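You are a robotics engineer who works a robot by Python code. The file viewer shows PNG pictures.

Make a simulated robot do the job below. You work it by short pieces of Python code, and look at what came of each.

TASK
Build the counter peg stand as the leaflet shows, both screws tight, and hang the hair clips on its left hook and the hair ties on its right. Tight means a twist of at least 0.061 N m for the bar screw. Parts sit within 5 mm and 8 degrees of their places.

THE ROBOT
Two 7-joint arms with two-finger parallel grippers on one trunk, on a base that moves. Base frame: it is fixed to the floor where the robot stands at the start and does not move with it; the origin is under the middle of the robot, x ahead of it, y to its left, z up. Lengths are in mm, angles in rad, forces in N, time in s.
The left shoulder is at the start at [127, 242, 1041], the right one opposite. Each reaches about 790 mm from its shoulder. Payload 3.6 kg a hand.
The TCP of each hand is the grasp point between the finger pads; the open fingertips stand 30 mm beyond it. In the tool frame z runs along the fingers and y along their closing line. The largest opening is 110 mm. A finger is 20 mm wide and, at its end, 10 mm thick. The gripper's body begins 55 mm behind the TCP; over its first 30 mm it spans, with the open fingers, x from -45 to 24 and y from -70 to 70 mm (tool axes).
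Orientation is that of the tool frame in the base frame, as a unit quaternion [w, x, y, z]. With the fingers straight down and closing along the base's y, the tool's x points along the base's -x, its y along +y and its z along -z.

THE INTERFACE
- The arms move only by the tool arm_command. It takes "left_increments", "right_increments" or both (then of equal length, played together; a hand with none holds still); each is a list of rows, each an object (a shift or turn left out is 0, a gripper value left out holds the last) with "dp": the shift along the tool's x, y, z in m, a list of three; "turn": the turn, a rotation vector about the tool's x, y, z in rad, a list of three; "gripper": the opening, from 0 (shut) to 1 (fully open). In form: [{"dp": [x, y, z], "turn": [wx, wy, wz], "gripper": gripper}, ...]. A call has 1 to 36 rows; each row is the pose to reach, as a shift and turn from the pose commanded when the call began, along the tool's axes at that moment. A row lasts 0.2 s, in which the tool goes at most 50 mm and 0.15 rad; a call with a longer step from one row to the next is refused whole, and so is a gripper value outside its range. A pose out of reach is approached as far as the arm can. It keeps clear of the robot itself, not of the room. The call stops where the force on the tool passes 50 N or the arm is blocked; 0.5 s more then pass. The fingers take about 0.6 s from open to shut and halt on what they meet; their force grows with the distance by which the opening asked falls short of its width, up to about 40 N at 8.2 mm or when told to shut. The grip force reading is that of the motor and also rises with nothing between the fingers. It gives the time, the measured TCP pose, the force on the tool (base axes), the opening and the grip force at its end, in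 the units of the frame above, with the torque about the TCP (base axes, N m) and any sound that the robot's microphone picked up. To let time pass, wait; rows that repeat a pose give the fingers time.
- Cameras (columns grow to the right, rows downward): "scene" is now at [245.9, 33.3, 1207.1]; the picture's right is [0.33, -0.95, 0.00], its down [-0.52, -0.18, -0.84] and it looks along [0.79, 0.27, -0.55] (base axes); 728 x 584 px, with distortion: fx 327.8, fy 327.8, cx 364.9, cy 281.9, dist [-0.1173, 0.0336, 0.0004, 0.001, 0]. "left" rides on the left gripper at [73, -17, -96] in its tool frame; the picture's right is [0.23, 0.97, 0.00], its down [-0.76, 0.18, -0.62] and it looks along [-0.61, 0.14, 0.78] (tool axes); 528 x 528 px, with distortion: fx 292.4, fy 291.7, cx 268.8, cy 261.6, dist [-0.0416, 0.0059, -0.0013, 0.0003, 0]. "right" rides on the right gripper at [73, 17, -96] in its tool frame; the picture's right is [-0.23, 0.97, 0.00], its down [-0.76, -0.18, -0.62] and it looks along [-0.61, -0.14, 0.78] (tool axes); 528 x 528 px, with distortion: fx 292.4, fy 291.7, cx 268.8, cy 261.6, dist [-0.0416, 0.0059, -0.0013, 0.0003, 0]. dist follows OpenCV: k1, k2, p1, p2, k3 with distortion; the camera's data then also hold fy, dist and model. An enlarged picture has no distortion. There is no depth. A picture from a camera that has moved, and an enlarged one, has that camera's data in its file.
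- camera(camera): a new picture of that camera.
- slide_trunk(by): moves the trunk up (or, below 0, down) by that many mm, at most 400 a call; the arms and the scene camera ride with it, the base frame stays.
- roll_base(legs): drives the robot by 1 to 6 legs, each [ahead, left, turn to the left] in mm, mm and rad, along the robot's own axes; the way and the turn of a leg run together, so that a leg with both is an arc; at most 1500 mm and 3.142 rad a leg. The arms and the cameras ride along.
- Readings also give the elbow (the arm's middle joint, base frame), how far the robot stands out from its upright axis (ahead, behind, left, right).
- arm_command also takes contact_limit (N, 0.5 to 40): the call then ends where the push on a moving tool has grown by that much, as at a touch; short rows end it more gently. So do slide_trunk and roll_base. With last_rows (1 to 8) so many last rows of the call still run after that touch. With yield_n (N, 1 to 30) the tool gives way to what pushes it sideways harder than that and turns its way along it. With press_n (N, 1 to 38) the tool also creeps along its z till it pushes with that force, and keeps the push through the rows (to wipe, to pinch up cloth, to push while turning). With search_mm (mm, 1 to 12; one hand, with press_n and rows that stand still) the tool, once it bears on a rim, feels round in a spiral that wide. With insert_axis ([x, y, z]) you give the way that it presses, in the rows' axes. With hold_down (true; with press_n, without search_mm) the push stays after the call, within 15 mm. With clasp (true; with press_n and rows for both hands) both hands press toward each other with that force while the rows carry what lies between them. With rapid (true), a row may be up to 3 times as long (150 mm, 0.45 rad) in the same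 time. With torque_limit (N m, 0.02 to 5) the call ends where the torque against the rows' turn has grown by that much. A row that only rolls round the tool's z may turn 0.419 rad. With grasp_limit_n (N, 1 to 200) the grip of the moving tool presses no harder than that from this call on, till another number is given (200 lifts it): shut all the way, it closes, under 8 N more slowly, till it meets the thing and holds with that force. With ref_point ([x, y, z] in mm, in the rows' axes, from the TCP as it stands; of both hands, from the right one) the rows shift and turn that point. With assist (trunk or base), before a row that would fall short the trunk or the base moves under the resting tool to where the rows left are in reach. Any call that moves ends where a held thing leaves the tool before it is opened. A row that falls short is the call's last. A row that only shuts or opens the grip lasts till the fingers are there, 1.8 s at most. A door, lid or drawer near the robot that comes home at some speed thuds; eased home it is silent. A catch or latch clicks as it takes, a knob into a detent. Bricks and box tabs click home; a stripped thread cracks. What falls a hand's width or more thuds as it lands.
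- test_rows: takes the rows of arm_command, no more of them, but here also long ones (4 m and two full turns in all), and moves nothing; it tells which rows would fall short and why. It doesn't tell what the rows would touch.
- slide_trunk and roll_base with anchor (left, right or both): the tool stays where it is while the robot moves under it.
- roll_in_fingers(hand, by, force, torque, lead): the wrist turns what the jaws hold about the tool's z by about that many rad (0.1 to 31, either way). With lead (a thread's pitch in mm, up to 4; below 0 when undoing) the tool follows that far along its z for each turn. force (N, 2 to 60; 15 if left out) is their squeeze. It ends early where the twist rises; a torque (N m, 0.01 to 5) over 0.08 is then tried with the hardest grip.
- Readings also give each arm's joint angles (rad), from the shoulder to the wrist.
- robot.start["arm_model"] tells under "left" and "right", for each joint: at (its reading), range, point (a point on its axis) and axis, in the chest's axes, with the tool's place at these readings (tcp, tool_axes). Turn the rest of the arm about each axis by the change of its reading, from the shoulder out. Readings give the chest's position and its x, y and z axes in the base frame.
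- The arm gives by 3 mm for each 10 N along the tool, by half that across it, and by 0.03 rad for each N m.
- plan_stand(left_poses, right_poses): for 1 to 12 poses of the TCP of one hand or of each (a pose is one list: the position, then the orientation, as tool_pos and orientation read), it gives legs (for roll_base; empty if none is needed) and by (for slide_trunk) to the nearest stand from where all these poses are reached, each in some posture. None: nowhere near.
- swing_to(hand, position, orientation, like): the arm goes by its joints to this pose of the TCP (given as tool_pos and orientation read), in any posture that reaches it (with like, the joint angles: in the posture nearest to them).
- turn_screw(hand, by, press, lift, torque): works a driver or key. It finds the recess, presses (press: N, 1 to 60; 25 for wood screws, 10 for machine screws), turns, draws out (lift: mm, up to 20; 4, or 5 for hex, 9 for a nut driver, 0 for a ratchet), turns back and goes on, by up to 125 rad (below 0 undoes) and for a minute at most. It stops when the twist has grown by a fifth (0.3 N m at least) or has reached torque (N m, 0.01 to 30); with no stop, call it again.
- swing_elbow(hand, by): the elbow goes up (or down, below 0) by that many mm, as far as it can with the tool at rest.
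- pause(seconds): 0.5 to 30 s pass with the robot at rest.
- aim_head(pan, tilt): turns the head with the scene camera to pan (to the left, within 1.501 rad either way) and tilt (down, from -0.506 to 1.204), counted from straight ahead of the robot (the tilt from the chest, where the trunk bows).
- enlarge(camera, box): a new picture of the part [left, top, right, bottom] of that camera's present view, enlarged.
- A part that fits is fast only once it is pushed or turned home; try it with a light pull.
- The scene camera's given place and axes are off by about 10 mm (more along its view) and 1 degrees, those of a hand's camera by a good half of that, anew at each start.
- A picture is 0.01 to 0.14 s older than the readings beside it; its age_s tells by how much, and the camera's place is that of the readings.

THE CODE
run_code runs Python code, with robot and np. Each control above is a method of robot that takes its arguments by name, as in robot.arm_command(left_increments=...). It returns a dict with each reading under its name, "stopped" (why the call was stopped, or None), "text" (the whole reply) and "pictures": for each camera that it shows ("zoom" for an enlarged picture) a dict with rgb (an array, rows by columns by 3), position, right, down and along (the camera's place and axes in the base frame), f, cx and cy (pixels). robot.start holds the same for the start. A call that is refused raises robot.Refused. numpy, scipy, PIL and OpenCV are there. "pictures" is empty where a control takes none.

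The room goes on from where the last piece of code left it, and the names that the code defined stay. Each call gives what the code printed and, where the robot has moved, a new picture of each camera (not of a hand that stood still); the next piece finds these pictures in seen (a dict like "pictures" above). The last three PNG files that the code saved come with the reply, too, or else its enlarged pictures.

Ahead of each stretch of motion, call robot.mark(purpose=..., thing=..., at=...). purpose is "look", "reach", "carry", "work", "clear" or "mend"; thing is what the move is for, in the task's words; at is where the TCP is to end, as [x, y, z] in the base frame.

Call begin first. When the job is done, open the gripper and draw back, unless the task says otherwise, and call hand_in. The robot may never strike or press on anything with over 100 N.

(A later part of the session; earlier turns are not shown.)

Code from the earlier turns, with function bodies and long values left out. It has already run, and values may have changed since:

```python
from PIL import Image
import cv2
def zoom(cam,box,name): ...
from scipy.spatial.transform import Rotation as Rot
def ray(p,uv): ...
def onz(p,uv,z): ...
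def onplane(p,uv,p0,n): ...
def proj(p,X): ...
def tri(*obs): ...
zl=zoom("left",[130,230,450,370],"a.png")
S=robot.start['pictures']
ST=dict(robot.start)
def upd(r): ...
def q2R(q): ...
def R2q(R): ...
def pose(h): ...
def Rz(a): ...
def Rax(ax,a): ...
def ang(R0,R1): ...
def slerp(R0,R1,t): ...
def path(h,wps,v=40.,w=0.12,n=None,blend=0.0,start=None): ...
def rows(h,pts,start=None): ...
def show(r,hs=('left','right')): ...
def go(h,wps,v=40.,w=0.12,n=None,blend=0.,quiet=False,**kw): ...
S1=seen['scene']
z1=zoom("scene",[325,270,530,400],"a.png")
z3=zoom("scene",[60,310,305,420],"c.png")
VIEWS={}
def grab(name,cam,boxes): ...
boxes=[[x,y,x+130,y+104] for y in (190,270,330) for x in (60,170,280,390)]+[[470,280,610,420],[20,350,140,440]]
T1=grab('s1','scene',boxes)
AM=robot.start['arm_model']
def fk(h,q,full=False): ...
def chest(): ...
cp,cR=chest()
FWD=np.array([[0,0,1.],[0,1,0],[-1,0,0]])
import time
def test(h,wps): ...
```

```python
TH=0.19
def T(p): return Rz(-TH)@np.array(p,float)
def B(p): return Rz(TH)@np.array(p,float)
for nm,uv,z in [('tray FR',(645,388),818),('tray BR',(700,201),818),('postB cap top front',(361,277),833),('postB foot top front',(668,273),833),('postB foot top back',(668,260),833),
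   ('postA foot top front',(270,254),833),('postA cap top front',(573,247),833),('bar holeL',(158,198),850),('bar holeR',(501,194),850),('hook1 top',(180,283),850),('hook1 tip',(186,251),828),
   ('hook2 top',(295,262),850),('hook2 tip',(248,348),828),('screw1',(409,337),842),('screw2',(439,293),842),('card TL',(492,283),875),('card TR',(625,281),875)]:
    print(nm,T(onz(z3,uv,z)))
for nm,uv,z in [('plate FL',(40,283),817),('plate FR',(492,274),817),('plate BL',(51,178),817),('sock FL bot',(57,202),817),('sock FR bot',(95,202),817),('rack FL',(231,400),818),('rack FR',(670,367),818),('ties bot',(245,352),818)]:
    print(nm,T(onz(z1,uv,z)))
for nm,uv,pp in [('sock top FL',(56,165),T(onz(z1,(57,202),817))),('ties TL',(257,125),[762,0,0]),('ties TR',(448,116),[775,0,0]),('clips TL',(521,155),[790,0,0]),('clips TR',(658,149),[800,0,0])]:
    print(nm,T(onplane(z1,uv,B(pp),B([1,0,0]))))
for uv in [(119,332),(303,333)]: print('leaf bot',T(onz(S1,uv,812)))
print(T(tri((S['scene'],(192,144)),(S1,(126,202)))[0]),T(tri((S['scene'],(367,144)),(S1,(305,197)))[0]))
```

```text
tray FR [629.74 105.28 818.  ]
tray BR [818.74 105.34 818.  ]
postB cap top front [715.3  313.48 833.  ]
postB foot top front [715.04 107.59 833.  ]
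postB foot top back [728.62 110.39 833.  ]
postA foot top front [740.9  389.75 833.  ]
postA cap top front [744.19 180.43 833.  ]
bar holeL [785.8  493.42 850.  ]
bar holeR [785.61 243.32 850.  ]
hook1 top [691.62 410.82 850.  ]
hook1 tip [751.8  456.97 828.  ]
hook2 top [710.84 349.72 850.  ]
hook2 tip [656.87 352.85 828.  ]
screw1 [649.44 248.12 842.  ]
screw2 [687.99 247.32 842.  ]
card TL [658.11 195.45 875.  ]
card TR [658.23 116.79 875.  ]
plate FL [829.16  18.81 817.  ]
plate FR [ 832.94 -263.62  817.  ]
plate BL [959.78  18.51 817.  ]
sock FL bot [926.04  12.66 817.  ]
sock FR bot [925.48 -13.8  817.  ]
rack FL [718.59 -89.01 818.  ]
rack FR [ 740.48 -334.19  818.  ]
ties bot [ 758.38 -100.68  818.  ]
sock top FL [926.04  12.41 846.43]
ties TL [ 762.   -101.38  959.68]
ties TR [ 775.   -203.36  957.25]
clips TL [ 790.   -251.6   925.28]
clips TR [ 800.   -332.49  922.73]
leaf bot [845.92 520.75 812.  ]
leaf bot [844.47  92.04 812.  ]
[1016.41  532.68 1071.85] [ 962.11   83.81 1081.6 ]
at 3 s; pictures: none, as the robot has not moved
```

```python
LIM=np.array(AM['left']['range'])
def _rod(a,t):
    K=np.array([[0,-a[2],a[1]],[a[2],0,-a[0]],[-a[1],a[0],0]]);return np.eye(3)+np.sin(t)*K+(1-np.cos(t))*K@K
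Z0={h:fk(h,[0]*7,True) for h in('left','right')}
for h in Z0: print(h,Z0[h][2])
def fk0(h,q):
    P0,R0,A,PT=Z0[h];R=np.eye(3);t=np.zeros(3);ax=np.zeros((7,3));pt=np.zeros((7,3))
    for i in range(7):
        ax[i]=R@A[i];pt[i]=R@PT[i]+t;Ri=_rod(A[i]/np.linalg.norm(A[i]),q[i]);t=t+R@(PT[i]-Ri@PT[i]);R=R@Ri
    return R@P0+t,R@R0,ax,pt
def sub1(a,p,q):
    p=p-a*(a@p);q=q-a*(a@q);return np.arctan2(a@np.cross(p,q),p@q)
def three(a1,a2,a3,R):
    """R=rot(a1,t1)rot(a2,t2)rot(a3,t3): both solutions"""
    v=R@a3;c=a1@a2
    al=(c*(a2@a3)-a1@v)/(c*c-1);be=(c*(a1@v)-a2@a3)/(c*c-1);cr=np.cross(a1,a2)
    g2=(1-al*al-be*be-2*al*be*c)/(cr@cr)
    if g2<0: return []
    out=[]
    for s in(1,-1):
        z=al*a1+be*a2+s*np.sqrt(g2)*cr
        t2=sub1(a2,a3,z);t1=sub1(a1,z,v)
        M=(_rod(a1,t1)@_rod(a2,t2)).T@R;e=np.cross(a3,a2);e/=np.linalg.norm(e)
        out.append((t1,t2,sub1(a3,e,M@e)))
    return out
def ik_all(h,P,R,psis=np.radians(np.arange(-30,181,6))):
    """P,R in chest axes. psi: 0 elbow down, 90 out, 180 up. returns rows [psi,shoulder branch,wrist branch,q..., margin]"""
    P0,R0,A,PT=Z0[h];A=A/np.linalg.norm(A,axis=1)[:,None];Sh=PT[1];E0=PT[3];W0=PT[5]
    W=P-R[:,2]*190.;d=np.linalg.norm(W-Sh)
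    q4s=np.linspace(0.2,2.52,60);ds=[np.linalg.norm(E0+_rod(A[3],t)@(W0-E0)-Sh) for t in q4s]
    if d>ds[0] or d<ds[-1]: return np.zeros((0,11))
    q4=np.interp(-d,-np.array(ds),q4s);W1=E0+_rod(A[3],q4)@(W0-E0)
    n0=(W1-Sh)/np.linalg.norm(W1-Sh);e0=np.cross(A[3],n0);e0*=np.sign(e0@(E0-Sh)) if q4>0.4 else np.sign(-e0[0]);F0=np.array([n0,e0,np.cross(n0,e0)]).T
    n=(W-Sh)/d;dn=np.array([0,0,-1.]);dn=dn-n*(n@dn);dn/=np.linalg.norm(dn);out_=np.cross(n,dn)*(1 if h=='left' else -1)
    res=[]
    for psi in psis:
        e=np.cos(psi)*dn+np.sin(psi)*out_;Rs=np.array([n,e,np.cross(n,e)]).T@F0.T
        Rw=(Rs@_rod(A[3],q4)).T@R@R0.T
        ws=three(A[4],A[5],A[6],Rw)
        for s in three(A[0],A[1],A[2],Rs):
            s=list(s)
            if s[0]<-2.2:s[0]+=2*np.pi
            for w in ws:
                q=np.array(s+[q4]+list(w));m=np.minimum(q-LIM[:,0],LIM[:,1]-q).min()
                res.append([np.degrees(psi),int(abs(s[1])>np.pi/2),np.sign(w[1])]+list(q)+[m])
    return np.array(res).reshape(-1,11)
def chestT(u,v,b,hd=0):
    t=max(0,0.305*(1-b/370.));R=Rz(hd)@Rax([0,1,0],t)
    return np.array([u,v,0])+Rz(hd)@np.array([360*np.sin(t),0,0])+[0,0,1047+b],R
def tool(z,x):
    z=np.array(z,float);z/=np.linalg.norm(z);x=np.array(x,float);x=x-z*(x@z);x/=np.linalg.norm(x);return np.array([x,np.cross(z,x),z]).T
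def lean(a,cam):  # hand leans toward +v by a (deg); camera on +v (1) or -v (-1) side; jaws close along u
    a=np.radians(a);return tool([0,-np.sin(a),-np.cos(a)],[0,cam,0])
def fwd(a,cam=1):
    a=np.radians(a);return tool([np.cos(a),0,-np.sin(a)],[0,0,cam])
def KP(h,g,R,d=22): return (h,np.array(g,float)-R[:,2]*d,R)
keys={'L post pick':KP('left',(722,258,825),lean(20,1)),'L post in':KP('left',(939,0,990),fwd(20)),
 'L bar pick c+':KP('left',(786,368,850),lean(15,1)),'L bar put c+':KP('left',(939,-125,1050),lean(15,1)),
 'L bar pick c-':KP('left',(786,368,850),lean(15,-1)),'L bar put c-':KP('left',(939,-125,1050),lean(15,-1)),
 'L screw pick':KP('left',(649,248,840),lean(0,1),28),'L screw put':KP('left',(939,0,1055),lean(0,1),28),
 'L head pick':KP('left',(668,156,860),lean(15,1)),'L head put':KP('left',(939,-125,1110),lean(15,1)),
 'L hook pick':KP('left',(692,411,845),Rz(0.65)@lean(0,-1)),'L hook put':KP('left',(939,-65,1060),lean(0,1)),
 'L hook pick2':KP('left',(692,411,845),Rz(0.65)@lean(0,1)),'L hook put2':KP('left',(939,-65,1060),lean(0,-1)),
 'R post pick':KP('right',(750,250,825),lean(-20,-1)),'R post in':KP('right',(939,-250,990),fwd(20)),
 'R screw pick':KP('right',(688,247,840),lean(0,-1),28),'R screw put':KP('right',(939,-250,1055),lean(0,-1),28),
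 'R hook pick':KP('right',(711,350,845),lean(0,-1)),'R hook put':KP('right',(939,-185,1060),lean(0,-1)),
 'R ties pick':KP('right',(768,-180,950),lean(0,-1)),'R clips pick':KP('right',(795,-315,915),lean(0,-1)),'R clips put':KP('right',(900,-90,1015),lean(0,-1))}
def report(u,v,b,hd=0,keys=keys):
    cp,cR=chestT(u,v,b,hd)
    for k,(h,P,R) in keys.items():
        s=ik_all(h,cR.T@(P-cp),cR.T@R);txt=''
        for wb in(1,-1):
            ss=s[(s[:,1]==0)&(s[:,2]==wb)]
            if len(ss) and ss[:,-1].max()>0:
                i=ss[:,-1].argmax();ok=ss[ss[:,-1]>0.05][:,0]
                txt+=f" | w{wb:+d} m={ss[i,-1]:.2f} psi {ss[i,0]:.0f} ({ok.min() if len(ok) else 0:.0f}..{ok.max() if len(ok) else 0:.0f}) {np.round(ss[i,3:10],1)}"
            else: txt+=f" | w{wb:+d} none"
        print(k.ljust(14),txt)
cp,cR=chest();P,R=pose('right');s=ik_all('right',cR.T@(P-cp),cR.T@R);print(s[np.abs(s[:,3:10]-ST['right_joint angles']).sum(1).argmin()],ST['right_joint angles'])
report(410,60,100)
```

```text
left [[ 0.   -1.   -0.  ]
 [ 1.    0.    0.  ]
 [-0.   -0.    1.  ]
 [ 0.   -1.   -0.  ]
 [-0.   -0.    1.  ]
 [-0.   -0.87  0.5 ]
 [-0.   -0.    1.  ]]
right [[ 0.   -1.   -0.  ]
 [-1.    0.   -0.  ]
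 [ 0.    0.   -1.  ]
 [-0.   -1.   -0.  ]
 [ 0.    0.   -1.  ]
 [ 0.   -0.87 -0.5 ]
 [ 0.    0.   -1.  ]]
[84.    0.    1.    2.62  1.14 -1.65  2.23 -1.81  2.34 -2.84  0.16] [2.513, 1.136, -1.513, 2.231, -1.864, 2.412, -2.855]
L post pick     | w+1 m=0.02 psi 48 (0..0) [ 0.2  0.8 -0.3  2.5 -2.8  2.2  1.7] | w-1 m=0.02 psi 30 (0..0) [ 0.1  0.5 -0.1  2.5  2.1 -2.7  0.3]
L post in       | w+1 m=0.42 psi 96 (12..114) [ 1.6  0.  -1.7  1.9  2.4  2.4  0.8] | w-1 m=0.42 psi 96 (12..156) [ 1.6  0.  -1.7  1.9  1.1 -2.4 -0.5]
L bar pick c+   | w+1 m=0.28 psi 60 (48..102) [ 0.3  1.1 -0.1  2.2 -2.5  2.1  1.6] | w-1 m=0.28 psi 42 (42..102) [ 0.3  0.8  0.1  2.2  2.2 -2.6  0.1]
L bar put c+    | w+1 m=0.07 psi 108 (90..126) [ 2.  -0.3 -1.6  0.8 -1.8  1.8  2.1] | w-1 m=0.07 psi 108 (90..126) [ 2.  -0.3 -1.6  0.8  2.5 -1.8  0.1]
L bar pick c-   | w+1 m=0.28 psi 60 (48..102) [ 0.3  1.1 -0.1  2.2 -2.5  2.1 -1.6] | w-1 m=0.28 psi 96 (66..102) [ 1.9  1.4 -2.1  2.2  1.9 -1.3  2.7]
L bar put c-    | w+1 m=0.07 psi 108 (90..126) [ 2.  -0.3 -1.6  0.8 -1.8  1.8 -1. ] | w-1 m=0.04 psi 84 (0..0) [ 1.9 -0.4 -1.2  0.8  2.2 -2.  -2.9]
L screw pick    | w+1 none | w-1 none
L screw put     | w+1 m=0.34 psi 108 (78..174) [ 2.1 -0.1 -1.6  1.1 -2.   2.1  2.1] | w-1 m=0.34 psi 102 (72..132) [ 2.  -0.1 -1.5  1.1  2.5 -2.2  0.4]
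L head pick     | w+1 none | w-1 none
L head put      | w+1 none | w-1 none
L hook pick     | w+1 none | w-1 none
L hook put      | w+1 m=0.08 psi 108 (90..132) [ 2.1 -0.3 -1.5  0.7 -2.1  2.1  1.9] | w-1 m=0.08 psi 108 (90..132) [ 2.1 -0.3 -1.5  0.7  2.5 -2.1  0.3]
L hook pick2    | w+1 none | w-1 none
L hook put2     | w+1 m=0.08 psi 108 (90..132) [ 2.1 -0.3 -1.5  0.7 -2.1  2.1 -1.2] | w-1 m=0.08 psi 108 (90..114) [ 2.1 -0.3 -1.5  0.7  2.5 -2.1 -2.9]
R post pick     | w+1 m=0.19 psi 72 (24..138) [ 1.2 -0.1 -1.5  1.7 -2.7  1.7  2.8] | w-1 m=0.26 psi 78 (24..138) [ 1.3 -0.1 -1.6  1.7  1.5 -1.6  0.7]
R post in       | w+1 m=0.05 psi 96 (0..0) [ 1.9  1.4 -2.   2.5  2.8  1.2  1.3] | w-1 m=0.05 psi -12 (0..0) [ 0.4 -0.1  0.3  2.5  0.8 -1.7 -2.9]
R screw pick    | w+1 none | w-1 none
R screw put     | w+1 m=0.71 psi 90 (72..120) [ 2.2  0.9 -1.7  1.6 -2.1  2.1  1.5] | w-1 m=0.30 psi 90 (66..120) [ 2.2  0.9 -1.7  1.6  2.6 -2.1 -0.1]
R hook pick     | w+1 none | w-1 none
R hook put      | w+1 m=0.77 psi 96 (72..132) [ 2.2  0.8 -1.7  1.7 -2.   2.1  1.7] | w-1 m=0.30 psi 96 (72..132) [ 2.2  0.8 -1.7  1.7  2.6 -2.1 -0. ]
R ties pick     | w+1 m=0.07 psi 66 (66..120) [ 1.2  1.  -0.8  2.4 -2.7  2.7  1.8] | w-1 m=0.07 psi 66 (66..120) [ 1.2  1.  -0.8  2.4  2.6 -2.7  0.9]
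R clips pick    | w+1 m=0.28 psi 72 (60..90) [ 0.6  1.3 -0.3  2.2 -2.5  2.2  1.5] | w-1 m=0.28 psi 60 (54..90) [ 0.5  1.2 -0.1  2.2  2.4 -2.5  0.1]
R clips put     | w+1 m=0.68 psi 90 (72..144) [ 1.9  0.6 -1.4  1.8 -2.2  2.2  2. ] | w-1 m=0.42 psi 102 (72..144) [ 2.1  0.6 -1.7  1.8  2.4 -1.9  0.2]
at 3 s; pictures: none, as the robot has not moved
```

```python
def side(a): # tool points to -v, a deg down, camera on top
    a=np.radians(a);return tool([0,-np.cos(a),-np.sin(a)],[0,0,1])
L='left'
keys={'A pick':KP(L,(750,240,825),lean(-20,-1)),'A in':KP(L,(939,-250,975),side(20)),
 'B pick':KP(L,(722,258,825),lean(20,1)),'B in':KP(L,(939,0,975),fwd(20)),'B in hi':KP(L,(939,0,1020),fwd(20)),
 'bar pick':KP(L,(786,368,850),lean(0,-1)),'bar put':KP(L,(939,-125,1050),lean(0,-1)),
 'screw1 pick':KP(L,(649,248,840),lean(0,1),28),'screw1 hi':KP(L,(649,248,880),lean(0,1),28),'screwL':KP(L,(939,0,1045),lean(0,1),28),'screwR':KP(L,(939,-250,1055),lean(0,1),28),
 'head pick':KP(L,(668,156,860),lean(0,-1)),'head hi':KP(L,(668,156,890),lean(0,-1)),'head put':KP(L,(939,-125,1110),lean(0,-1)),
 'hook1 pick':KP(L,(692,411,845),Rz(0.65)@lean(0,-1)),'hook put':KP(L,(939,-185,1060),lean(0,1)),
 'ties pick':KP(L,(768,-125,950),lean(0,1)),'clips pick':KP(L,(795,-270,915),lean(0,1)),'ties put':KP(L,(860,-160,1015),lean(0,1))}
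def score(u,v,b,hd,ks=keys,psis=np.radians(np.arange(30,151,12))):
    cp,cR=chestT(u,v,b,hd);ms=[]
    for k,(h,P,R) in ks.items():
        s=ik_all(h,cR.T@(P-cp),cR.T@R,psis);s=s[(s[:,1]==0)&(s[:,2]==1)]
        if len(s)==0: ms.append(-1);continue
        q=s[:,3:9];ms.append(np.minimum(q-LIM[:6,0],LIM[:6,1]-q).min(1).max())
    return np.array(ms)
res=[];t=time.time()
for b in (150,200,250,300):
  for hd in np.radians([0,-10,-20,-30]):
    for us in (460,490,520):
      for vs in (60,100,140):
        cp,cR=chestT(0,0,b,hd);sh=cp+cR@[19.3,241.5,0];u,v=us-sh[0],vs-sh[1]
        m=score(u,v,b,hd);res.append((m.min(),b,np.degrees(hd),us,vs,u,v,list(keys)[m.argmin()]))
res.sort(key=lambda x:-x[0])
for r in res[:25]: print(np.round(r[:-1],2),r[-1])
print(time.time()-t)
```

```text
[   0.25  300.    -10.    460.     60.    378.64 -170.88] screw1 hi
[   0.22  300.      0.    460.     60.    419.97 -181.5 ] screwR
[   0.22  250.      0.    460.     60.    405.24 -181.5 ] head hi
[   0.2   300.    -20.    460.     60.    339.79 -153.24] screw1 hi
[   0.2   250.    -10.    460.     60.    364.14 -168.32] screw1 hi
[   0.18  250.    -20.    460.    100.    325.95 -108.21] head hi
[   0.18  250.    -10.    460.    100.    364.14 -128.32] head hi
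[   0.17  250.    -20.    460.     60.    325.95 -148.21] screw1 hi
[   0.17  300.    -10.    460.    100.    378.64 -130.88] screwR
[   0.16  300.    -20.    460.    100.    339.79 -113.24] screw1 hi
[   0.15  300.      0.    490.     60.    449.97 -181.5 ] head pick
[   0.15  300.    -10.    490.     60.    408.64 -170.88] head pick
[  0.15 300.   -30.   460.   100.   304.58 -89.13] screw1 hi
[   0.14  250.    -10.    490.     60.    394.14 -168.32] head hi
[   0.14  250.      0.    490.     60.    435.24 -181.5 ] head hi
[   0.14  300.    -20.    490.     60.    369.79 -153.24] screw1 hi
[   0.13  250.    -30.    460.     60.    291.83 -121.77] screw1 pick
[  0.13 250.   -30.   460.   100.   291.83 -81.77] screw1 pick
[   0.12  250.    -20.    490.     60.    355.95 -148.21] screw1 pick
[   0.11  300.      0.    490.    100.    449.97 -141.5 ] head pick
[   0.11  300.    -30.    460.     60.    304.58 -129.13] screw1 hi
[   0.11  300.      0.    520.    100.    479.97 -141.5 ] screw1 pick
[   0.11  300.    -10.    520.    100.    438.64 -130.88] head pick
[   0.1   200.    -20.    460.     60.    312.19 -143.2 ] head hi
[   0.1   200.    -10.    460.     60.    349.72 -165.78] head hi
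19.084638357162476
at 3 s; pictures: none, as the robot has not moved
```

```python
robot.mark(purpose="look",thing="table and parts from working height",at=[384,338,1305])
r=upd(robot.slide_trunk(by=270));print(r['text'])
r=upd(robot.aim_head(pan=0.25,tilt=1.05));print(r['text'])
```

```text
clock: 7.2
left_tool_pos: [383.7, 339.0, 1305.9]
left_orientation: [0.002, -0.001, 1.0, 0.0]
left_wrist_force: [-0.2, 0.5, 0.0]
left_wrist_torque: [0.0, -0.04, 0.01]
left_gripper_width: 110.0
left_gripper_force: 0.1
left_joint angles: [-0.127, 2.461, 0.251, 1.888, 2.862, -1.548, 0.86]
left_elbow: [109.5, 432.0, 1549.2]
right_tool_pos: [371.4, -270.4, 1321.1]
right_orientation: [0.002, 0.001, 1.0, 0.001]
right_wrist_force: [1.2, 0.0, 0.3]
right_wrist_torque: [0.03, -0.02, -0.02]
right_gripper_width: 109.9
right_gripper_force: 0.0
right_joint angles: [2.255, 1.0, -1.674, 1.955, -1.941, 2.309, -2.988]
right_elbow: [198.8, -487.7, 1425.5]
trunk travel left (down, up): [-430.0, 333.0]
robot x, y, heading: [0.9, 3.4, -0.0]
stands out: [442.0, 270.0, 508.0, 556.0]
chest position: [21.2, 0.4, 1313.2]
chest axes: [[0.9983, 0.0, -0.0583], [0.0, 1.0, 0.0], [0.0583, 0.0, 0.9983]]
head pan, tilt: [0.169, 0.45]
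clock: 8.6
left_tool_pos: [383.4, 339.0, 1306.3]
left_orientation: [0.004, 0.0, 1.0, 0.0]
left_wrist_force: [0.8, 0.9, -0.6]
left_wrist_torque: [0.03, -0.01, -0.01]
left_gripper_width: 110.0
left_gripper_force: 0.1
left_joint angles: [-0.126, 2.461, 0.251, 1.888, 2.862, -1.548, 0.86]
left_elbow: [109.5, 432.0, 1549.2]
right_tool_pos: [371.1, -270.4, 1321.4]
right_orientation: [0.002, 0.001, 1.0, 0.001]
right_wrist_force: [0.1, 1.0, 0.0]
right_wrist_torque: [0.01, 0.03, -0.01]
right_gripper_width: 109.9
right_gripper_force: 0.1
right_joint angles: [2.255, 1.0, -1.674, 1.955, -1.941, 2.309, -2.988]
right_elbow: [198.8, -487.7, 1425.5]
trunk travel left (down, up): [-430.0, 333.0]
robot x, y, heading: [0.9, 3.4, -0.0]
stands out: [442.0, 270.0, 508.0, 556.0]
chest position: [21.0, 0.4, 1313.3]
chest axes: [[0.9983, 0.0, -0.0581], [0.0, 1.0, 0.0], [0.0581, 0.0, 0.9983]]
head pan, tilt: [0.25, 1.049]
at 9 s; pictures: scene, right, left
```

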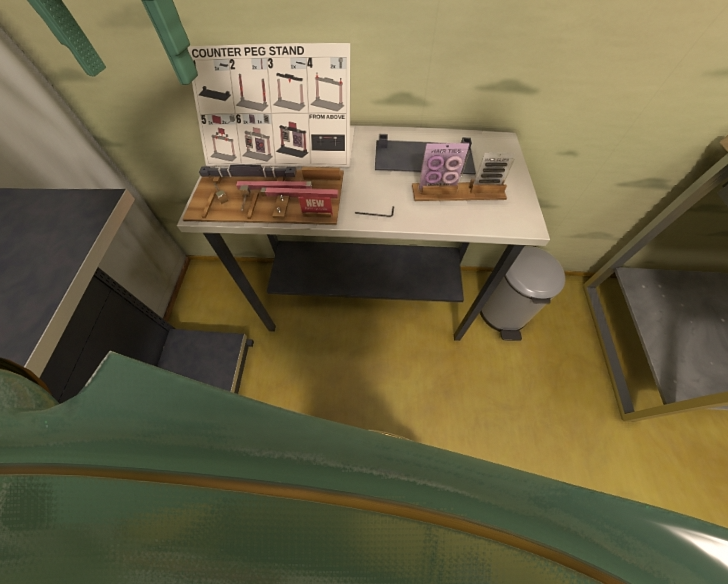

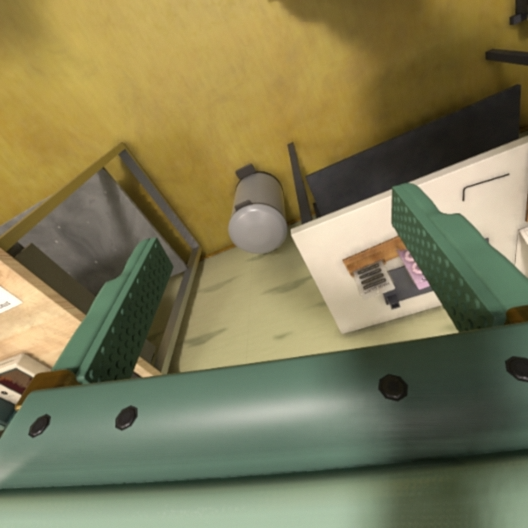

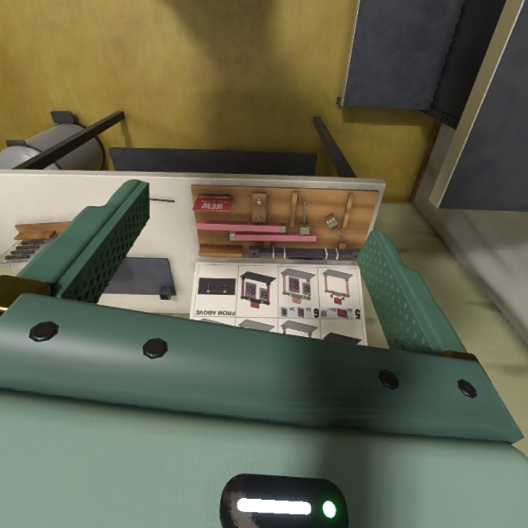

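```python
S2=seen['scene'];L2=seen['left'];R2=seen['right']
print(S2['position'])
T2=grab('s2','scene',[[x,y,x+121,y+97] for y in (35,100,150) for x in (175,270)]+[[360,115,481,212],[420,125,541,222],[330,170,451,267],[450,170,571,267]])
TL2=grab('l2','left',[[x,y,x+100,y+100] for y in (175,245) for x in (110,185,245,295)])
TR2=grab('r2','right',[[330,225,430,325],[430,150,528,248],[280,190,380,290]])
for nm,uv,z in [('legL',(273,330),0),('legR',(457,339),0),('base front',(390,431),300),('base front',(390,431),150),('bin pedal',(510,340),20),('shelfFL',(268,292),207),('shelfFR',(462,300),207),('rack right',(624,419),0),('left unit',(252,344),100)]:
    print(nm,onz(S2,uv,z),T(onz(S2,uv,z)))
print(T(tri((S2,(462,300)),(S1,(478,519)),(R2,(307,176)))[0]))
for i,n in zip((4,6),'ab'): Image.fromarray(T2[i]['rgb']).save(n+'.png')
Image.fromarray(TL2[1]['rgb']).save('c.png')
```

```text
[ 109.1   18.3 1439.4]
legL [547.77 578.82   0.  ] [647.22 464.95   0.  ]
legR [ 718.41 -267.84    0.  ] [ 654.9 -398.7    0. ]
base front [222.93 -36.13 300.  ] [212.09 -77.58 300.  ]
base front [237.91 -43.3  150.  ] [225.45 -87.45 150.  ]
bin pedal [ 763.71 -508.16   20.  ] [ 654.   -643.25   20.  ]
shelfFL [642.03 585.53 207.  ] [741.05 453.74 207.  ]
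shelfFR [ 810.24 -227.23  207.  ] [ 752.75 -376.16  207.  ]
rack right [  521.55 -1040.47    -0.  ] [  315.66 -1120.25    -0.  ]
left unit [432.84 605.1  100.  ] [539.33 512.47 100.  ]
[ 726.92 -353.23  267.64]
at 9 s; pictures: a.png, b.png, c.png
```

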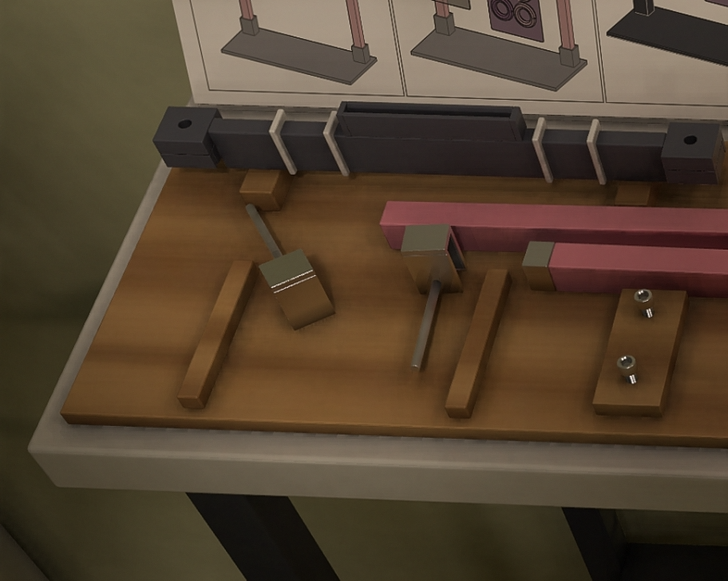

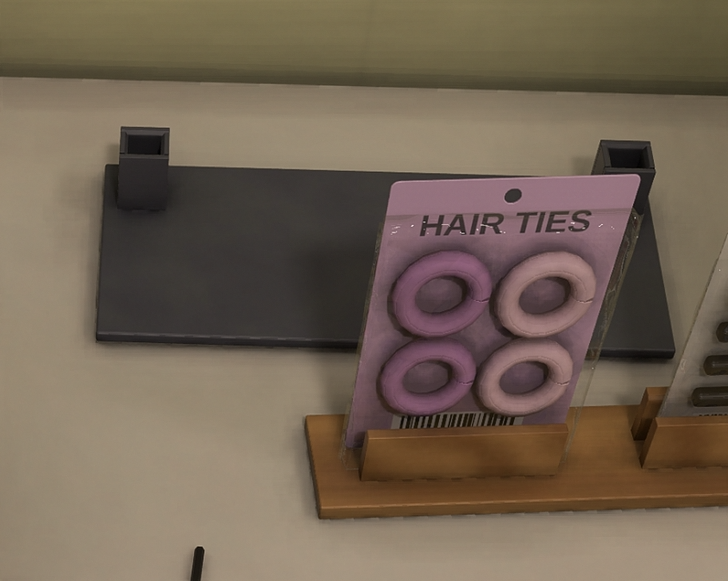

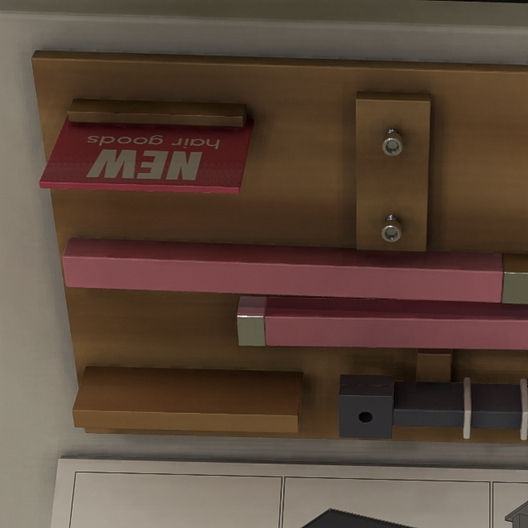

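```python
def camR(p): return np.array([p['right'],p['down'],p['along']]).T
def rel(p,st,h):
    P,R=np.array(st[h+'_tool_pos']),q2R(st[h+'_orientation'])
    return R.T@(p['position']-P),np.degrees(Rot.from_matrix(R.T@camR(p)).as_rotvec())
for h,a,b in(('left',S['left'],L2),('right',S['right'],R2)):
    print(rel(a,robot.start,h),rel(b,ST,h))
print(rel(TL2[0],ST,'left'),rel(zl,robot.start,'left'))
def chestT(u,v,b,hd=0):
    t=max(0,0.305*(1-b/333.));R=Rz(hd)@Rax([0,1,0],t)
    return np.array([u,v,0])+Rz(hd)@np.array([360*np.sin(t),0,0])+[0,0,1047+b*266/270],R
for u,v,hd in[(400,-165,-8),(410,-150,-10),(420,-160,-5),(400,-140,-12),(430,-150,-5)]:
    m=score(u,v,270,np.radians(hd));print(u,v,hd,m)
report(410,-155,270,np.radians(-8),keys)
```

```text
(array([ 71.64, -16.05, -94.61]), array([-32.57, -25.63,  73.87])) (array([ 70.94, -17.9 , -95.67]), array([-32.51, -25.66,  73.72]))
(array([ 72.7 ,  18.1 , -97.65]), array([-27.49, -34.54,  98.78])) (array([ 73.85,  18.54, -96.56]), array([-27.38, -34.47,  98.66]))
(array([ 70.94, -17.9 , -95.67]), array([-32.51, -25.66,  73.72])) (array([ 71.64, -16.05, -94.61]), array([-32.57, -25.63,  73.87]))
400 -165 -8 [0.4  0.81 0.92 0.55 0.42 0.97 0.77 0.27 0.21 0.72 0.37 0.21 0.21 0.78 0.49 0.61 0.55 0.42 0.73]
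410 -150 -10 [0.42 0.85 0.84 0.5  0.38 0.91 0.76 0.2  0.2  0.71 0.41 0.17 0.16 0.79 0.37 0.64 0.52 0.42 0.73]
420 -160 -5 [0.42 0.76 0.88 0.53 0.41 0.93 0.71 0.34 0.2  0.73 0.31 0.17 0.19 0.72 0.51 0.54 0.55 0.35 0.69]
400 -140 -12 [0.43 0.86 0.82 0.52 0.39 0.9  0.76 0.19 0.2  0.71 0.41 0.17 0.16 0.79 0.33 0.64 0.55 0.43 0.73]
430 -150 -5 [0.43 0.76 0.82 0.51 0.39 0.89 0.7  0.28 0.21 0.73 0.29 0.17 0.15 0.71 0.47 0.53 0.54 0.33 0.66]
A pick          | w+1 m=0.55 psi 18 (-24..132) [-0.1  0.2  0.2  1.9  2.3  2.1 -2.4] | w-1 m=0.64 psi 24 (-24..84) [-0.2  0.3  0.2  1.9  0.7 -2.1  2.3]
A in            | w+1 m=0.81 psi 84 (-18..138) [ 1.1  0.4 -1.5  1.1 -0.7  0.7 -1.9] | w-1 m=0.68 psi 48 (-30..138) [ 0.8  0.3 -0.9  1.1  2.2 -1.   2. ]
B pick          | w+1 m=0.87 psi 120 (-30..138) [-0.1  1.4 -0.7  1.6 -1.6  0.8  1.4] | w-1 m=0.87 psi 120 (-30..138) [-0.1  1.4 -0.7  1.6  2.  -0.8 -1.4]
B in            | w+1 m=0.53 psi 24 (-24..126) [ 0.   0.3 -0.4  2.   2.3  1.   0.6] | w-1 m=0.53 psi 12 (-12..126) [-0.1  0.2 -0.3  2.  -0.3 -0.9 -2.2]
B in hi         | w+1 m=0.40 psi 12 (-24..126) [-0.   0.2 -0.3  2.1  2.4  1.1  0.3] | w-1 m=0.40 psi 0 (-18..126) [-0.1  0.  -0.2  2.1 -0.1 -1.  -2.5]
bar pick        | w+1 m=1.00 psi 120 (-30..132) [ 0.9  1.4 -1.6  1.5 -1.8  0.9 -1.7] | w-1 m=1.00 psi 120 (-30..132) [ 0.9  1.4 -1.6  1.5  1.8 -0.9  2. ]
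bar put         | w+1 m=0.76 psi 96 (36..144) [ 1.6  0.4 -1.7  1.4 -2.1  1.7 -1. ] | w-1 m=0.27 psi 48 (36..144) [ 1.1  0.2 -0.9  1.4  1.9 -2.5 -2.7]
screw1 pick     | w+1 m=0.36 psi 12 (-24..126) [-0.3 -0.   0.8  2.1  2.5  2.3  0.2] | w-1 m=0.40 psi 18 (-24..126) [-0.3  0.   0.7  2.1  1.1 -2.3 -1.2]
screw1 hi       | w+1 m=0.29 psi 24 (-24..138) [-0.4  0.1  0.7  2.2  2.5  2.5  0.3] | w-1 m=0.29 psi 24 (-24..138) [-0.4  0.1  0.7  2.2  1.4 -2.5 -0.9]
screwL          | w+1 m=0.76 psi 96 (66..132) [ 1.6  0.7 -1.7  1.6 -2.1  1.7  2. ] | w-1 m=0.83 psi 78 (48..132) [ 1.3  0.7 -1.3  1.6  2.  -2.   0.1]
screwR          | w+1 m=0.36 psi 90 (12..150) [ 1.6 -0.  -1.6  0.9 -2.2  1.8  2.1] | w-1 m=0.36 psi 90 (12..144) [ 1.6 -0.  -1.6  0.9  2.1 -1.8  0.1]
head pick       | w+1 m=0.27 psi 12 (-6..126) [-0.3  0.   0.4  2.2  2.4  2.4 -2.6] | w-1 m=0.27 psi 6 (-12..84) [-0.3 -0.1  0.4  2.2  1.  -2.4  2.2]
head hi         | w+1 m=0.18 psi 12 (6..120) [-0.3  0.   0.4  2.3  2.2  2.6 -2.8] | w-1 m=0.18 psi -6 (-12..78) [-0.2 -0.2  0.5  2.3  1.1 -2.7  2.2]
head put        | w+1 m=0.78 psi 96 (66..144) [ 1.7  0.4 -1.7  1.4 -2.1  1.8 -1. ] | w-1 m=0.35 psi 60 (54..144) [ 1.3  0.3 -1.   1.4  2.2 -2.5 -2.6]
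hook1 pick      | w+1 m=0.44 psi 90 (-18..120) [-0.7  1.   0.4  1.6 -2.4  1.4 -1.4] | w-1 m=0.69 psi 24 (-30..120) [-0.1  0.4  0.9  1.6  1.2 -2.2  2.3]
hook put        | w+1 m=0.59 psi 90 (30..150) [ 1.6  0.2 -1.6  1.2 -2.2  1.8  2.1] | w-1 m=0.59 psi 90 (30..150) [ 1.6  0.2 -1.6  1.2  2.1 -1.8  0.2]
ties pick       | w+1 m=0.32 psi 84 (36..102) [ 1.2  0.5 -1.6  2.  -2.5  1.8  2.7] | w-1 m=0.54 psi 60 (36..138) [ 0.9  0.4 -1.2  2.   1.7 -2.2  0.7]
clips pick      | w+1 m=0.37 psi 84 (6..144) [ 1.2  0.  -1.7  1.4 -2.4  1.6  2.6] | w-1 m=0.41 psi 72 (6..144) [ 1.1  0.  -1.5  1.4  1.6 -1.8  0.5]
ties put        | w+1 m=0.55 psi 90 (42..144) [ 1.5  0.4 -1.6  1.6 -2.3  1.8  2.4] | w-1 m=0.76 psi 84 (42..144) [ 1.4  0.4 -1.5  1.6  1.9 -1.9  0.4]
at 9 s; pictures: none, as the robot has not moved
```

```python
print(B([400,-160,0]))
robot.mark(purpose="reach",thing="first post",at=[806,255,1306])
r=upd(robot.roll_base(legs=[[422,-84,0.0]]));print(r['text'])
```

```text
[423.02 -81.58   0.  ]
clock: 13.5
left_tool_pos: [807.8, 253.6, 1306.1]
left_orientation: [-0.001, 0.0, 1.0, 0.0]
left_wrist_force: [-0.2, -0.1, -0.3]
left_wrist_torque: [0.01, 0.01, 0.0]
left_gripper_width: 110.0
left_gripper_force: 0.0
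left_joint angles: [-0.133, 2.464, 0.251, 1.88, 2.873, -1.557, 0.859]
left_elbow: [538.8, 346.8, 1551.1]
right_tool_pos: [792.0, -354.2, 1320.9]
right_orientation: [0.001, 0.001, 1.0, 0.001]
right_wrist_force: [0.5, -0.1, -0.7]
right_wrist_torque: [-0.02, 0.01, 0.03]
right_gripper_width: 109.9
right_gripper_force: 0.1
right_joint angles: [2.255, 0.998, -1.674, 1.955, -1.941, 2.309, -2.986]
right_elbow: [617.4, -572.3, 1424.4]
trunk travel left (down, up): [-427.0, 336.0]
robot x, y, heading: [423.5, -84.2, -0.005]
stands out: [445.0, 309.0, 507.0, 556.0]
chest position: [444.0, -84.0, 1312.7]
chest axes: [[0.9983, -0.0014, -0.0589], [0.0014, 1.0, 0.0], [0.0589, -0.0001, 0.9983]]
head pan, tilt: [0.25, 1.049]
at 13 s; pictures: scene, right, left
```

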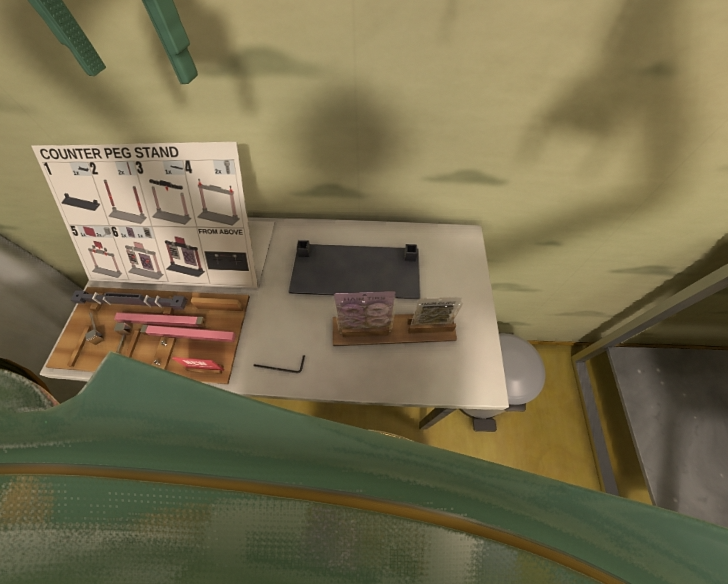

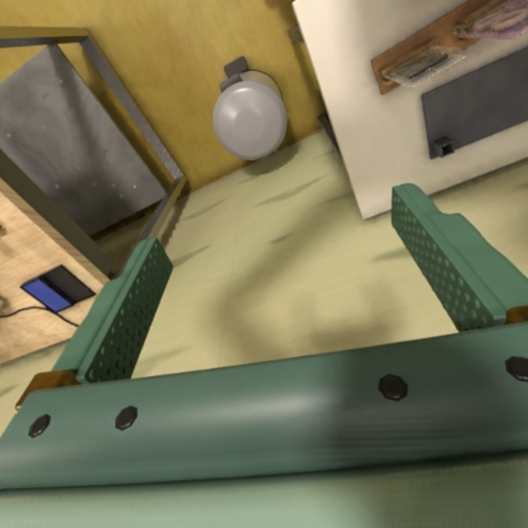

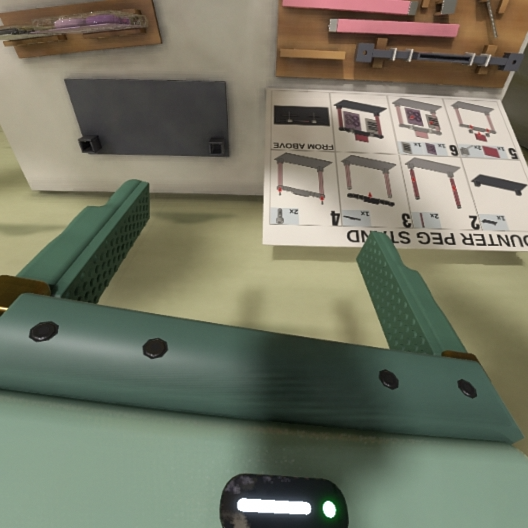

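```python
S3=seen['scene'];L3=seen['left'];R3=seen['right']
T3=grab('s3','scene',[[x,y,x+121,y+97] for y in (135,205,285) for x in (30,135)]+[[270,220,391,317],[350,220,471,317],[320,270,441,367],[400,270,521,367],[215,315,336,412],[420,330,541,427]])
TL3=grab('l3','left',[[x,y,x+100,y+100] for y in (0,80,160) for x in (260,345,428)]+[[0,0,100,100],[80,0,180,100],[50,70,150,170],[150,70,250,170],[15,130,115,230]])
TR3=grab('r3','right',[[360,10,460,110],[428,0,528,100],[400,80,500,180],[335,140,435,240]])
def save(p,n): Image.fromarray(p['rgb'] if isinstance(p,dict) else p).save(n)
save(T3[4],'a.png');save(T3[5],'b.png');save(T3[6],'c.png')
```

```text
at 13 s; pictures: a.png, b.png, c.png
```

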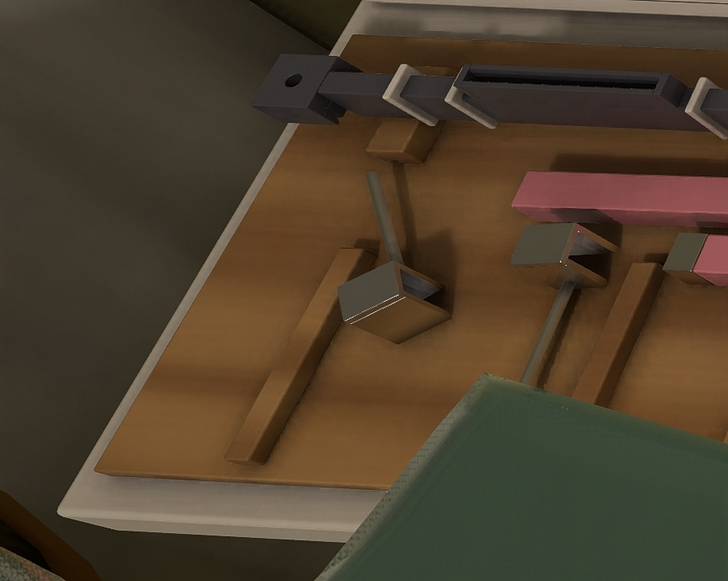

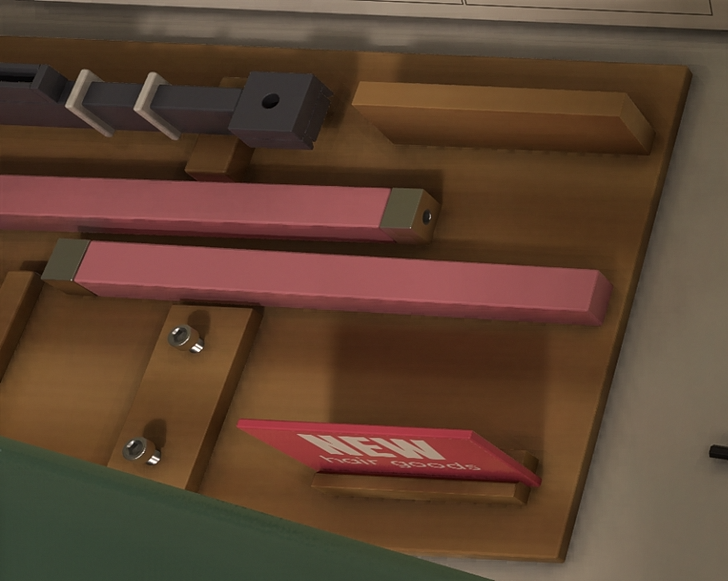

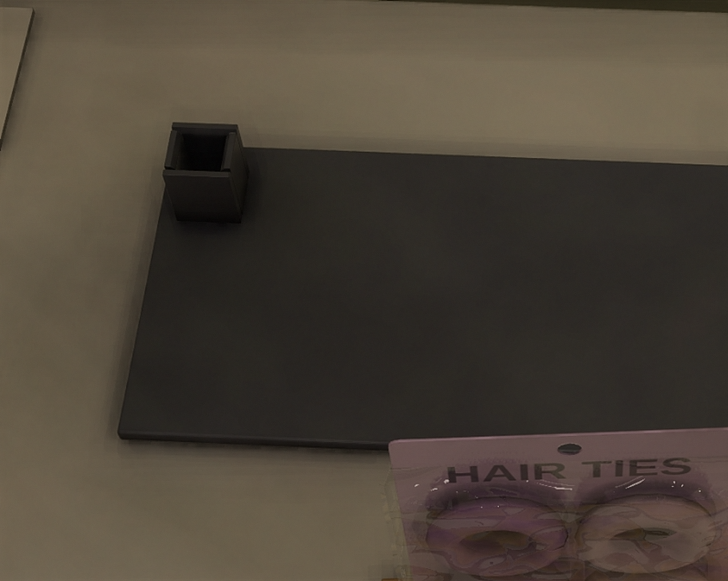

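```python
save(TL3[12],'a.png');save(TL3[11],'b.png');save(TL3[1],'c.png')
```

```text
at 13 s; pictures: a.png, b.png, c.png
```

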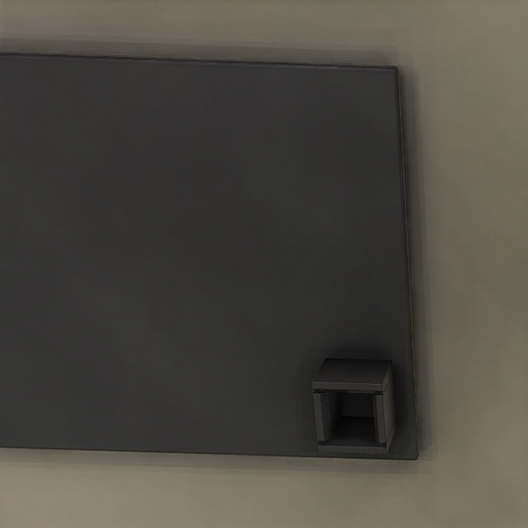

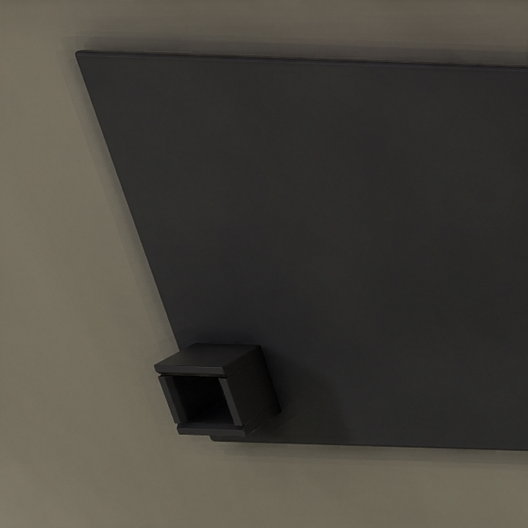

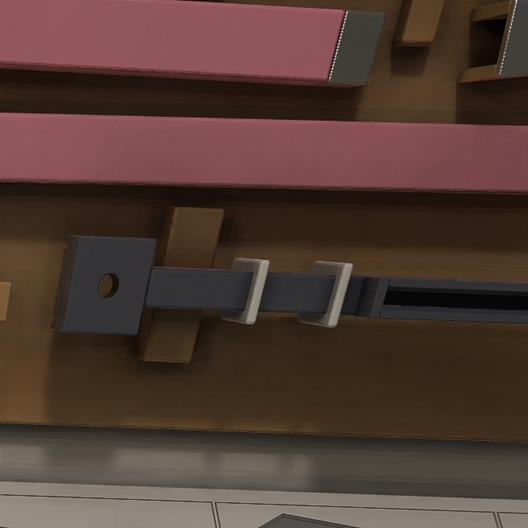

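```python
from scipy.optimize import least_squares
VIEWS['l0']=dict(cam='left',tiles=[zl],state=dict(robot.start))
CAL={c:np.zeros(6) for c in('scene','left','right')};VD={}
def campose(p,cam,vd=None,cal=None):
    c=(CAL[cam] if cal is None else cal)+(0 if vd is None else vd)
    R=camR(p);U,_,Vt=np.linalg.svd(R);R=U@Vt
    return p['position']+R@c[:3],R@Rot.from_rotvec(c[3:]/1000).as_matrix()
def fix(p,cam,vd=None):
    o,R=campose(p,cam,vd);q=dict(p);q['position']=o;q['right'],q['down'],q['along']=R.T;return q
def vt(name,i=None):
    v=VIEWS[name];ts=[fix(t,v['cam'],VD.get(name)) for t in v['tiles']];return ts if i is None else ts[i]
def projN(p,X):
    Y=(X-p['position'])@camR(p);return np.stack([p['cx']+p['f']*Y[...,0]/Y[...,2],p['cy']+p['f']*Y[...,1]/Y[...,2]],-1),Y[...,2]
def rect(name,X,e1,e2,sx,sy,res):
    """orthophoto of a plane patch from all tiles of a view; columns along e1, rows along e2"""
    a=np.arange(-sx,sx+1e-6,res);b=np.arange(-sy,sy+1e-6,res)
    G=np.array(X)+a[None,:,None]*np.array(e1)+b[:,None,None]*np.array(e2)
    img=np.zeros(G.shape,np.float32);best=np.zeros(G.shape[:2])
    for t in vt(name):
        uv,zz=projN(t,G);H,W=t['rgb'].shape[:2]
        m=np.minimum(np.minimum(uv[...,0],W-1-uv[...,0]),np.minimum(uv[...,1],H-1-uv[...,1]))*(zz>0)
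        if m.max()<=0: continue
        sc=t['f']/np.median(zz)*res
        src=t['rgb'] if sc<1.3 else cv2.GaussianBlur(t['rgb'],(0,0),0.4*sc)
        im=cv2.remap(src,uv[...,0].astype(np.float32),uv[...,1].astype(np.float32),cv2.INTER_CUBIC)
        k=m>best;img[k]=im[k];best[k]=m[k]
    return img,best>0
def match(X,e1,e2,s,ref,other,srch,res=0.33):
    srch=round(srch/res)*res;s=round(s/res)*res
    A,ma=rect(ref,X,e1,e2,s,s,res)
    if ma.mean()<0.999: return None
    Bm,mb=rect(other,X,e1,e2,s+srch,s+srch,res)
    k=int(round(srch/res))
    if mb[k:-k,k:-k].mean()<0.9: return None
    def pre(I):
        g=np.log(I.mean(2)+10);return cv2.GaussianBlur(g,(0,0),1.0)
    c=cv2.matchTemplate(pre(Bm),pre(A),cv2.TM_CCOEFF_NORMED)
    j,i=np.unravel_index(c.argmax(),c.shape)
    if i in(0,c.shape[1]-1) or j in(0,c.shape[0]-1): return None
    di=0.5*(c[j,i-1]-c[j,i+1])/(c[j,i-1]-2*c[j,i]+c[j,i+1]);dj=0.5*(c[j-1,i]-c[j+1,i])/(c[j-1,i]-2*c[j,i]+c[j+1,i])
    return np.array(X)+np.array(e1)*(i+di-k)*res+np.array(e2)*(j+dj-k)*res,c[j,i]
def nrm(name,X):
    t=vt(name,0);Y=(X-t['position'])@camR(t);return Y[:2]/Y[2]
TR_=tri((S3,(236,142)),(S2,(350,44)),(L3,(263,243)),(S1,(305,197)));BR_=tri((S3,(258,288)),(S2,(350,165)),(L3,(267,88)));BL_=tri((S3,(84,286)),(S2,(205,165)),(L3,(500,99)))
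print([ (T(x[0]),x[1]) for x in(TR_,BR_,BL_)])
eu,ev,ez=B([1,0,0]),B([0,1,0]),np.array([0,0,1.])
le1=BL_[0]-BR_[0];LW=np.linalg.norm(le1);le1/=LW;le2=TR_[0]-BR_[0];le2-=le1*(le1@le2);LH=np.linalg.norm(le2);le2/=LH
FE={}
for i,a in enumerate((0.12,0.37,0.62,0.87)):
    for j,b in enumerate((0.2,0.37,0.58,0.77,0.92)):
        FE[f'leaf{i}{j}']=dict(X=BR_[0]+le1*LW*a+le2*LH*b,e1=le1,e2=le2,s=20,ref='s3')
def flat(nm,p,uv,z,s,ref='s3'): FE[nm]=dict(X=onz(p,uv,z),e1=eu,e2=ev,s=s,ref=ref)
flat('plateFL',T3[6],(120,436),815,14);flat('plateFR',S3,(419,295),815,12);flat('trayBR',T3[5],(688,67),816,10);flat('trayFR',T3[5],(560,557),816,12);flat('trayFL',T3[4],(96,469),816,10)
flat('holeR',T3[5],(270,100),850,10);flat('holeL',T3[4],(292,80),850,10);flat('capA',T3[5],(401,208),832,9);flat('capB',T3[5],(66,259),832,9);flat('footA',T3[4],(530,188),832,9)
flat('sockL',T3[6],(201,149),846,13);flat('sockR',S3,(411,248),846,13);flat('key bend',S3,(301,372),812,12);flat('key long',S3,(255,365),812,10);flat('key short',S3,(303,356),812,10)
flat('tableBR',S3,(482,225),810,15);flat('tableFR',S3,(507,405),810,15);flat('rackFL',S3,(333,344),818,10);flat('rackFR',S3,(456,339),818,10);flat('scr2',T3[5],(180,336),840,5.5);flat('scr1',T3[5],(137,449),840,5.5)
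def observe(srch,thr,names=None,feats=None):
    for k,f in FE.items():
        if feats is not None and k not in feats: continue
        ob=f.setdefault('obs',{})
        if f['ref'] not in ob: ob[f['ref']]=nrm(f['ref'],f['X'])
        t=vt(f['ref'],0);d=camR(t)@np.append(ob[f['ref']],1);n=np.cross(f['e1'],f['e2'])
        Xr=t['position']+d*((f['X']-t['position'])@n)/(d@n)
        for v in (names or VIEWS):
            if v==f['ref']: continue
            m=match(Xr,f['e1'],f['e2'],f['s'],f['ref'],v,srch)
            if m is not None and m[1]>thr: ob[v]=nrm(v,m[0])
            else: ob.pop(v,None)
t=time.time();observe(22,0.8);print(time.time()-t)
for k,f in FE.items(): print(k,list(f['obs']))
```

```text
[(array([ 992.71,   91.47, 1074.71]), [3.31, 4.3, 3.39, 2.82]), (array([841.44,  89.47, 815.16]), [3.89, 5.94, 4.72]), (array([829.96, 515.1 , 815.23]), [13.78, 6.63, 9.69])]
6.260022878646851
leaf00 ['s3', 's1', 's2', 'l2', 'l3']
leaf01 ['s3', 's1', 's2', 'l2', 'l3']
leaf02 ['s3', 's1', 's2', 'l2', 'l3']
leaf03 ['s3', 's1', 's2', 'l3']
leaf04 ['s3', 's1', 's2', 'l3']
leaf10 ['s3', 's1', 's2', 'l2', 'l3']
leaf11 ['s3', 's1', 's2', 'l2', 'l3']
leaf12 ['s3', 's1', 's2', 'l3']
leaf13 ['s3', 's1', 's2', 'l3']
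leaf14 ['s3', 's1', 's2']
leaf20 ['s3', 's1', 's2', 'l2', 'l3']
leaf21 ['s3', 's1', 's2', 'l2', 'l3']
leaf22 ['s3', 's1', 's2', 'l3']
leaf23 ['s3', 's1', 's2', 'l3']
leaf24 ['s3', 's1', 's2', 'l3']
leaf30 ['s3', 's1', 's2', 'l2', 'l3']
leaf31 ['s3', 's1', 's2', 'l2', 'l3']
leaf32 ['s3', 's1', 's2', 'l2', 'l3']
leaf33 ['s3', 's1']
leaf34 ['s3', 's1', 's2']
plateFL ['s3', 's1', 's2', 'l2', 'r2', 'l3']
plateFR ['s3', 's1', 'l3', 'r3']
trayBR ['s3', 's1', 'l2', 'l3']
trayFR ['s3', 's1', 's2', 'l2']
trayFL ['s3', 's1', 'l2', 'l0']
holeR ['s3', 's1', 's2', 'l2']
holeL ['s3', 's1', 's2', 'l2', 'l3']
capA ['s3', 's1', 'l3']
capB ['s3', 's1']
footA ['s3', 's1', 's2', 'l2', 'l3', 'l0']
sockL ['s3', 's1', 's2', 'l2', 'l3']
sockR ['s3', 's2', 'r2', 'l3', 'r3']
key bend ['s3', 's1', 's2', 'r2']
key long ['s3', 's1', 's2', 'l2', 'r2']
key short ['s3', 's1', 's2', 'r2']
tableBR ['s3']
tableFR ['s3', 's1', 's2']
rackFL ['s3', 's1', 's2']
rackFR ['s3', 's1', 's2', 'r2']
scr2 ['s3']
scr1 ['s3']
at 13 s; pictures: none, as the robot has not moved
```

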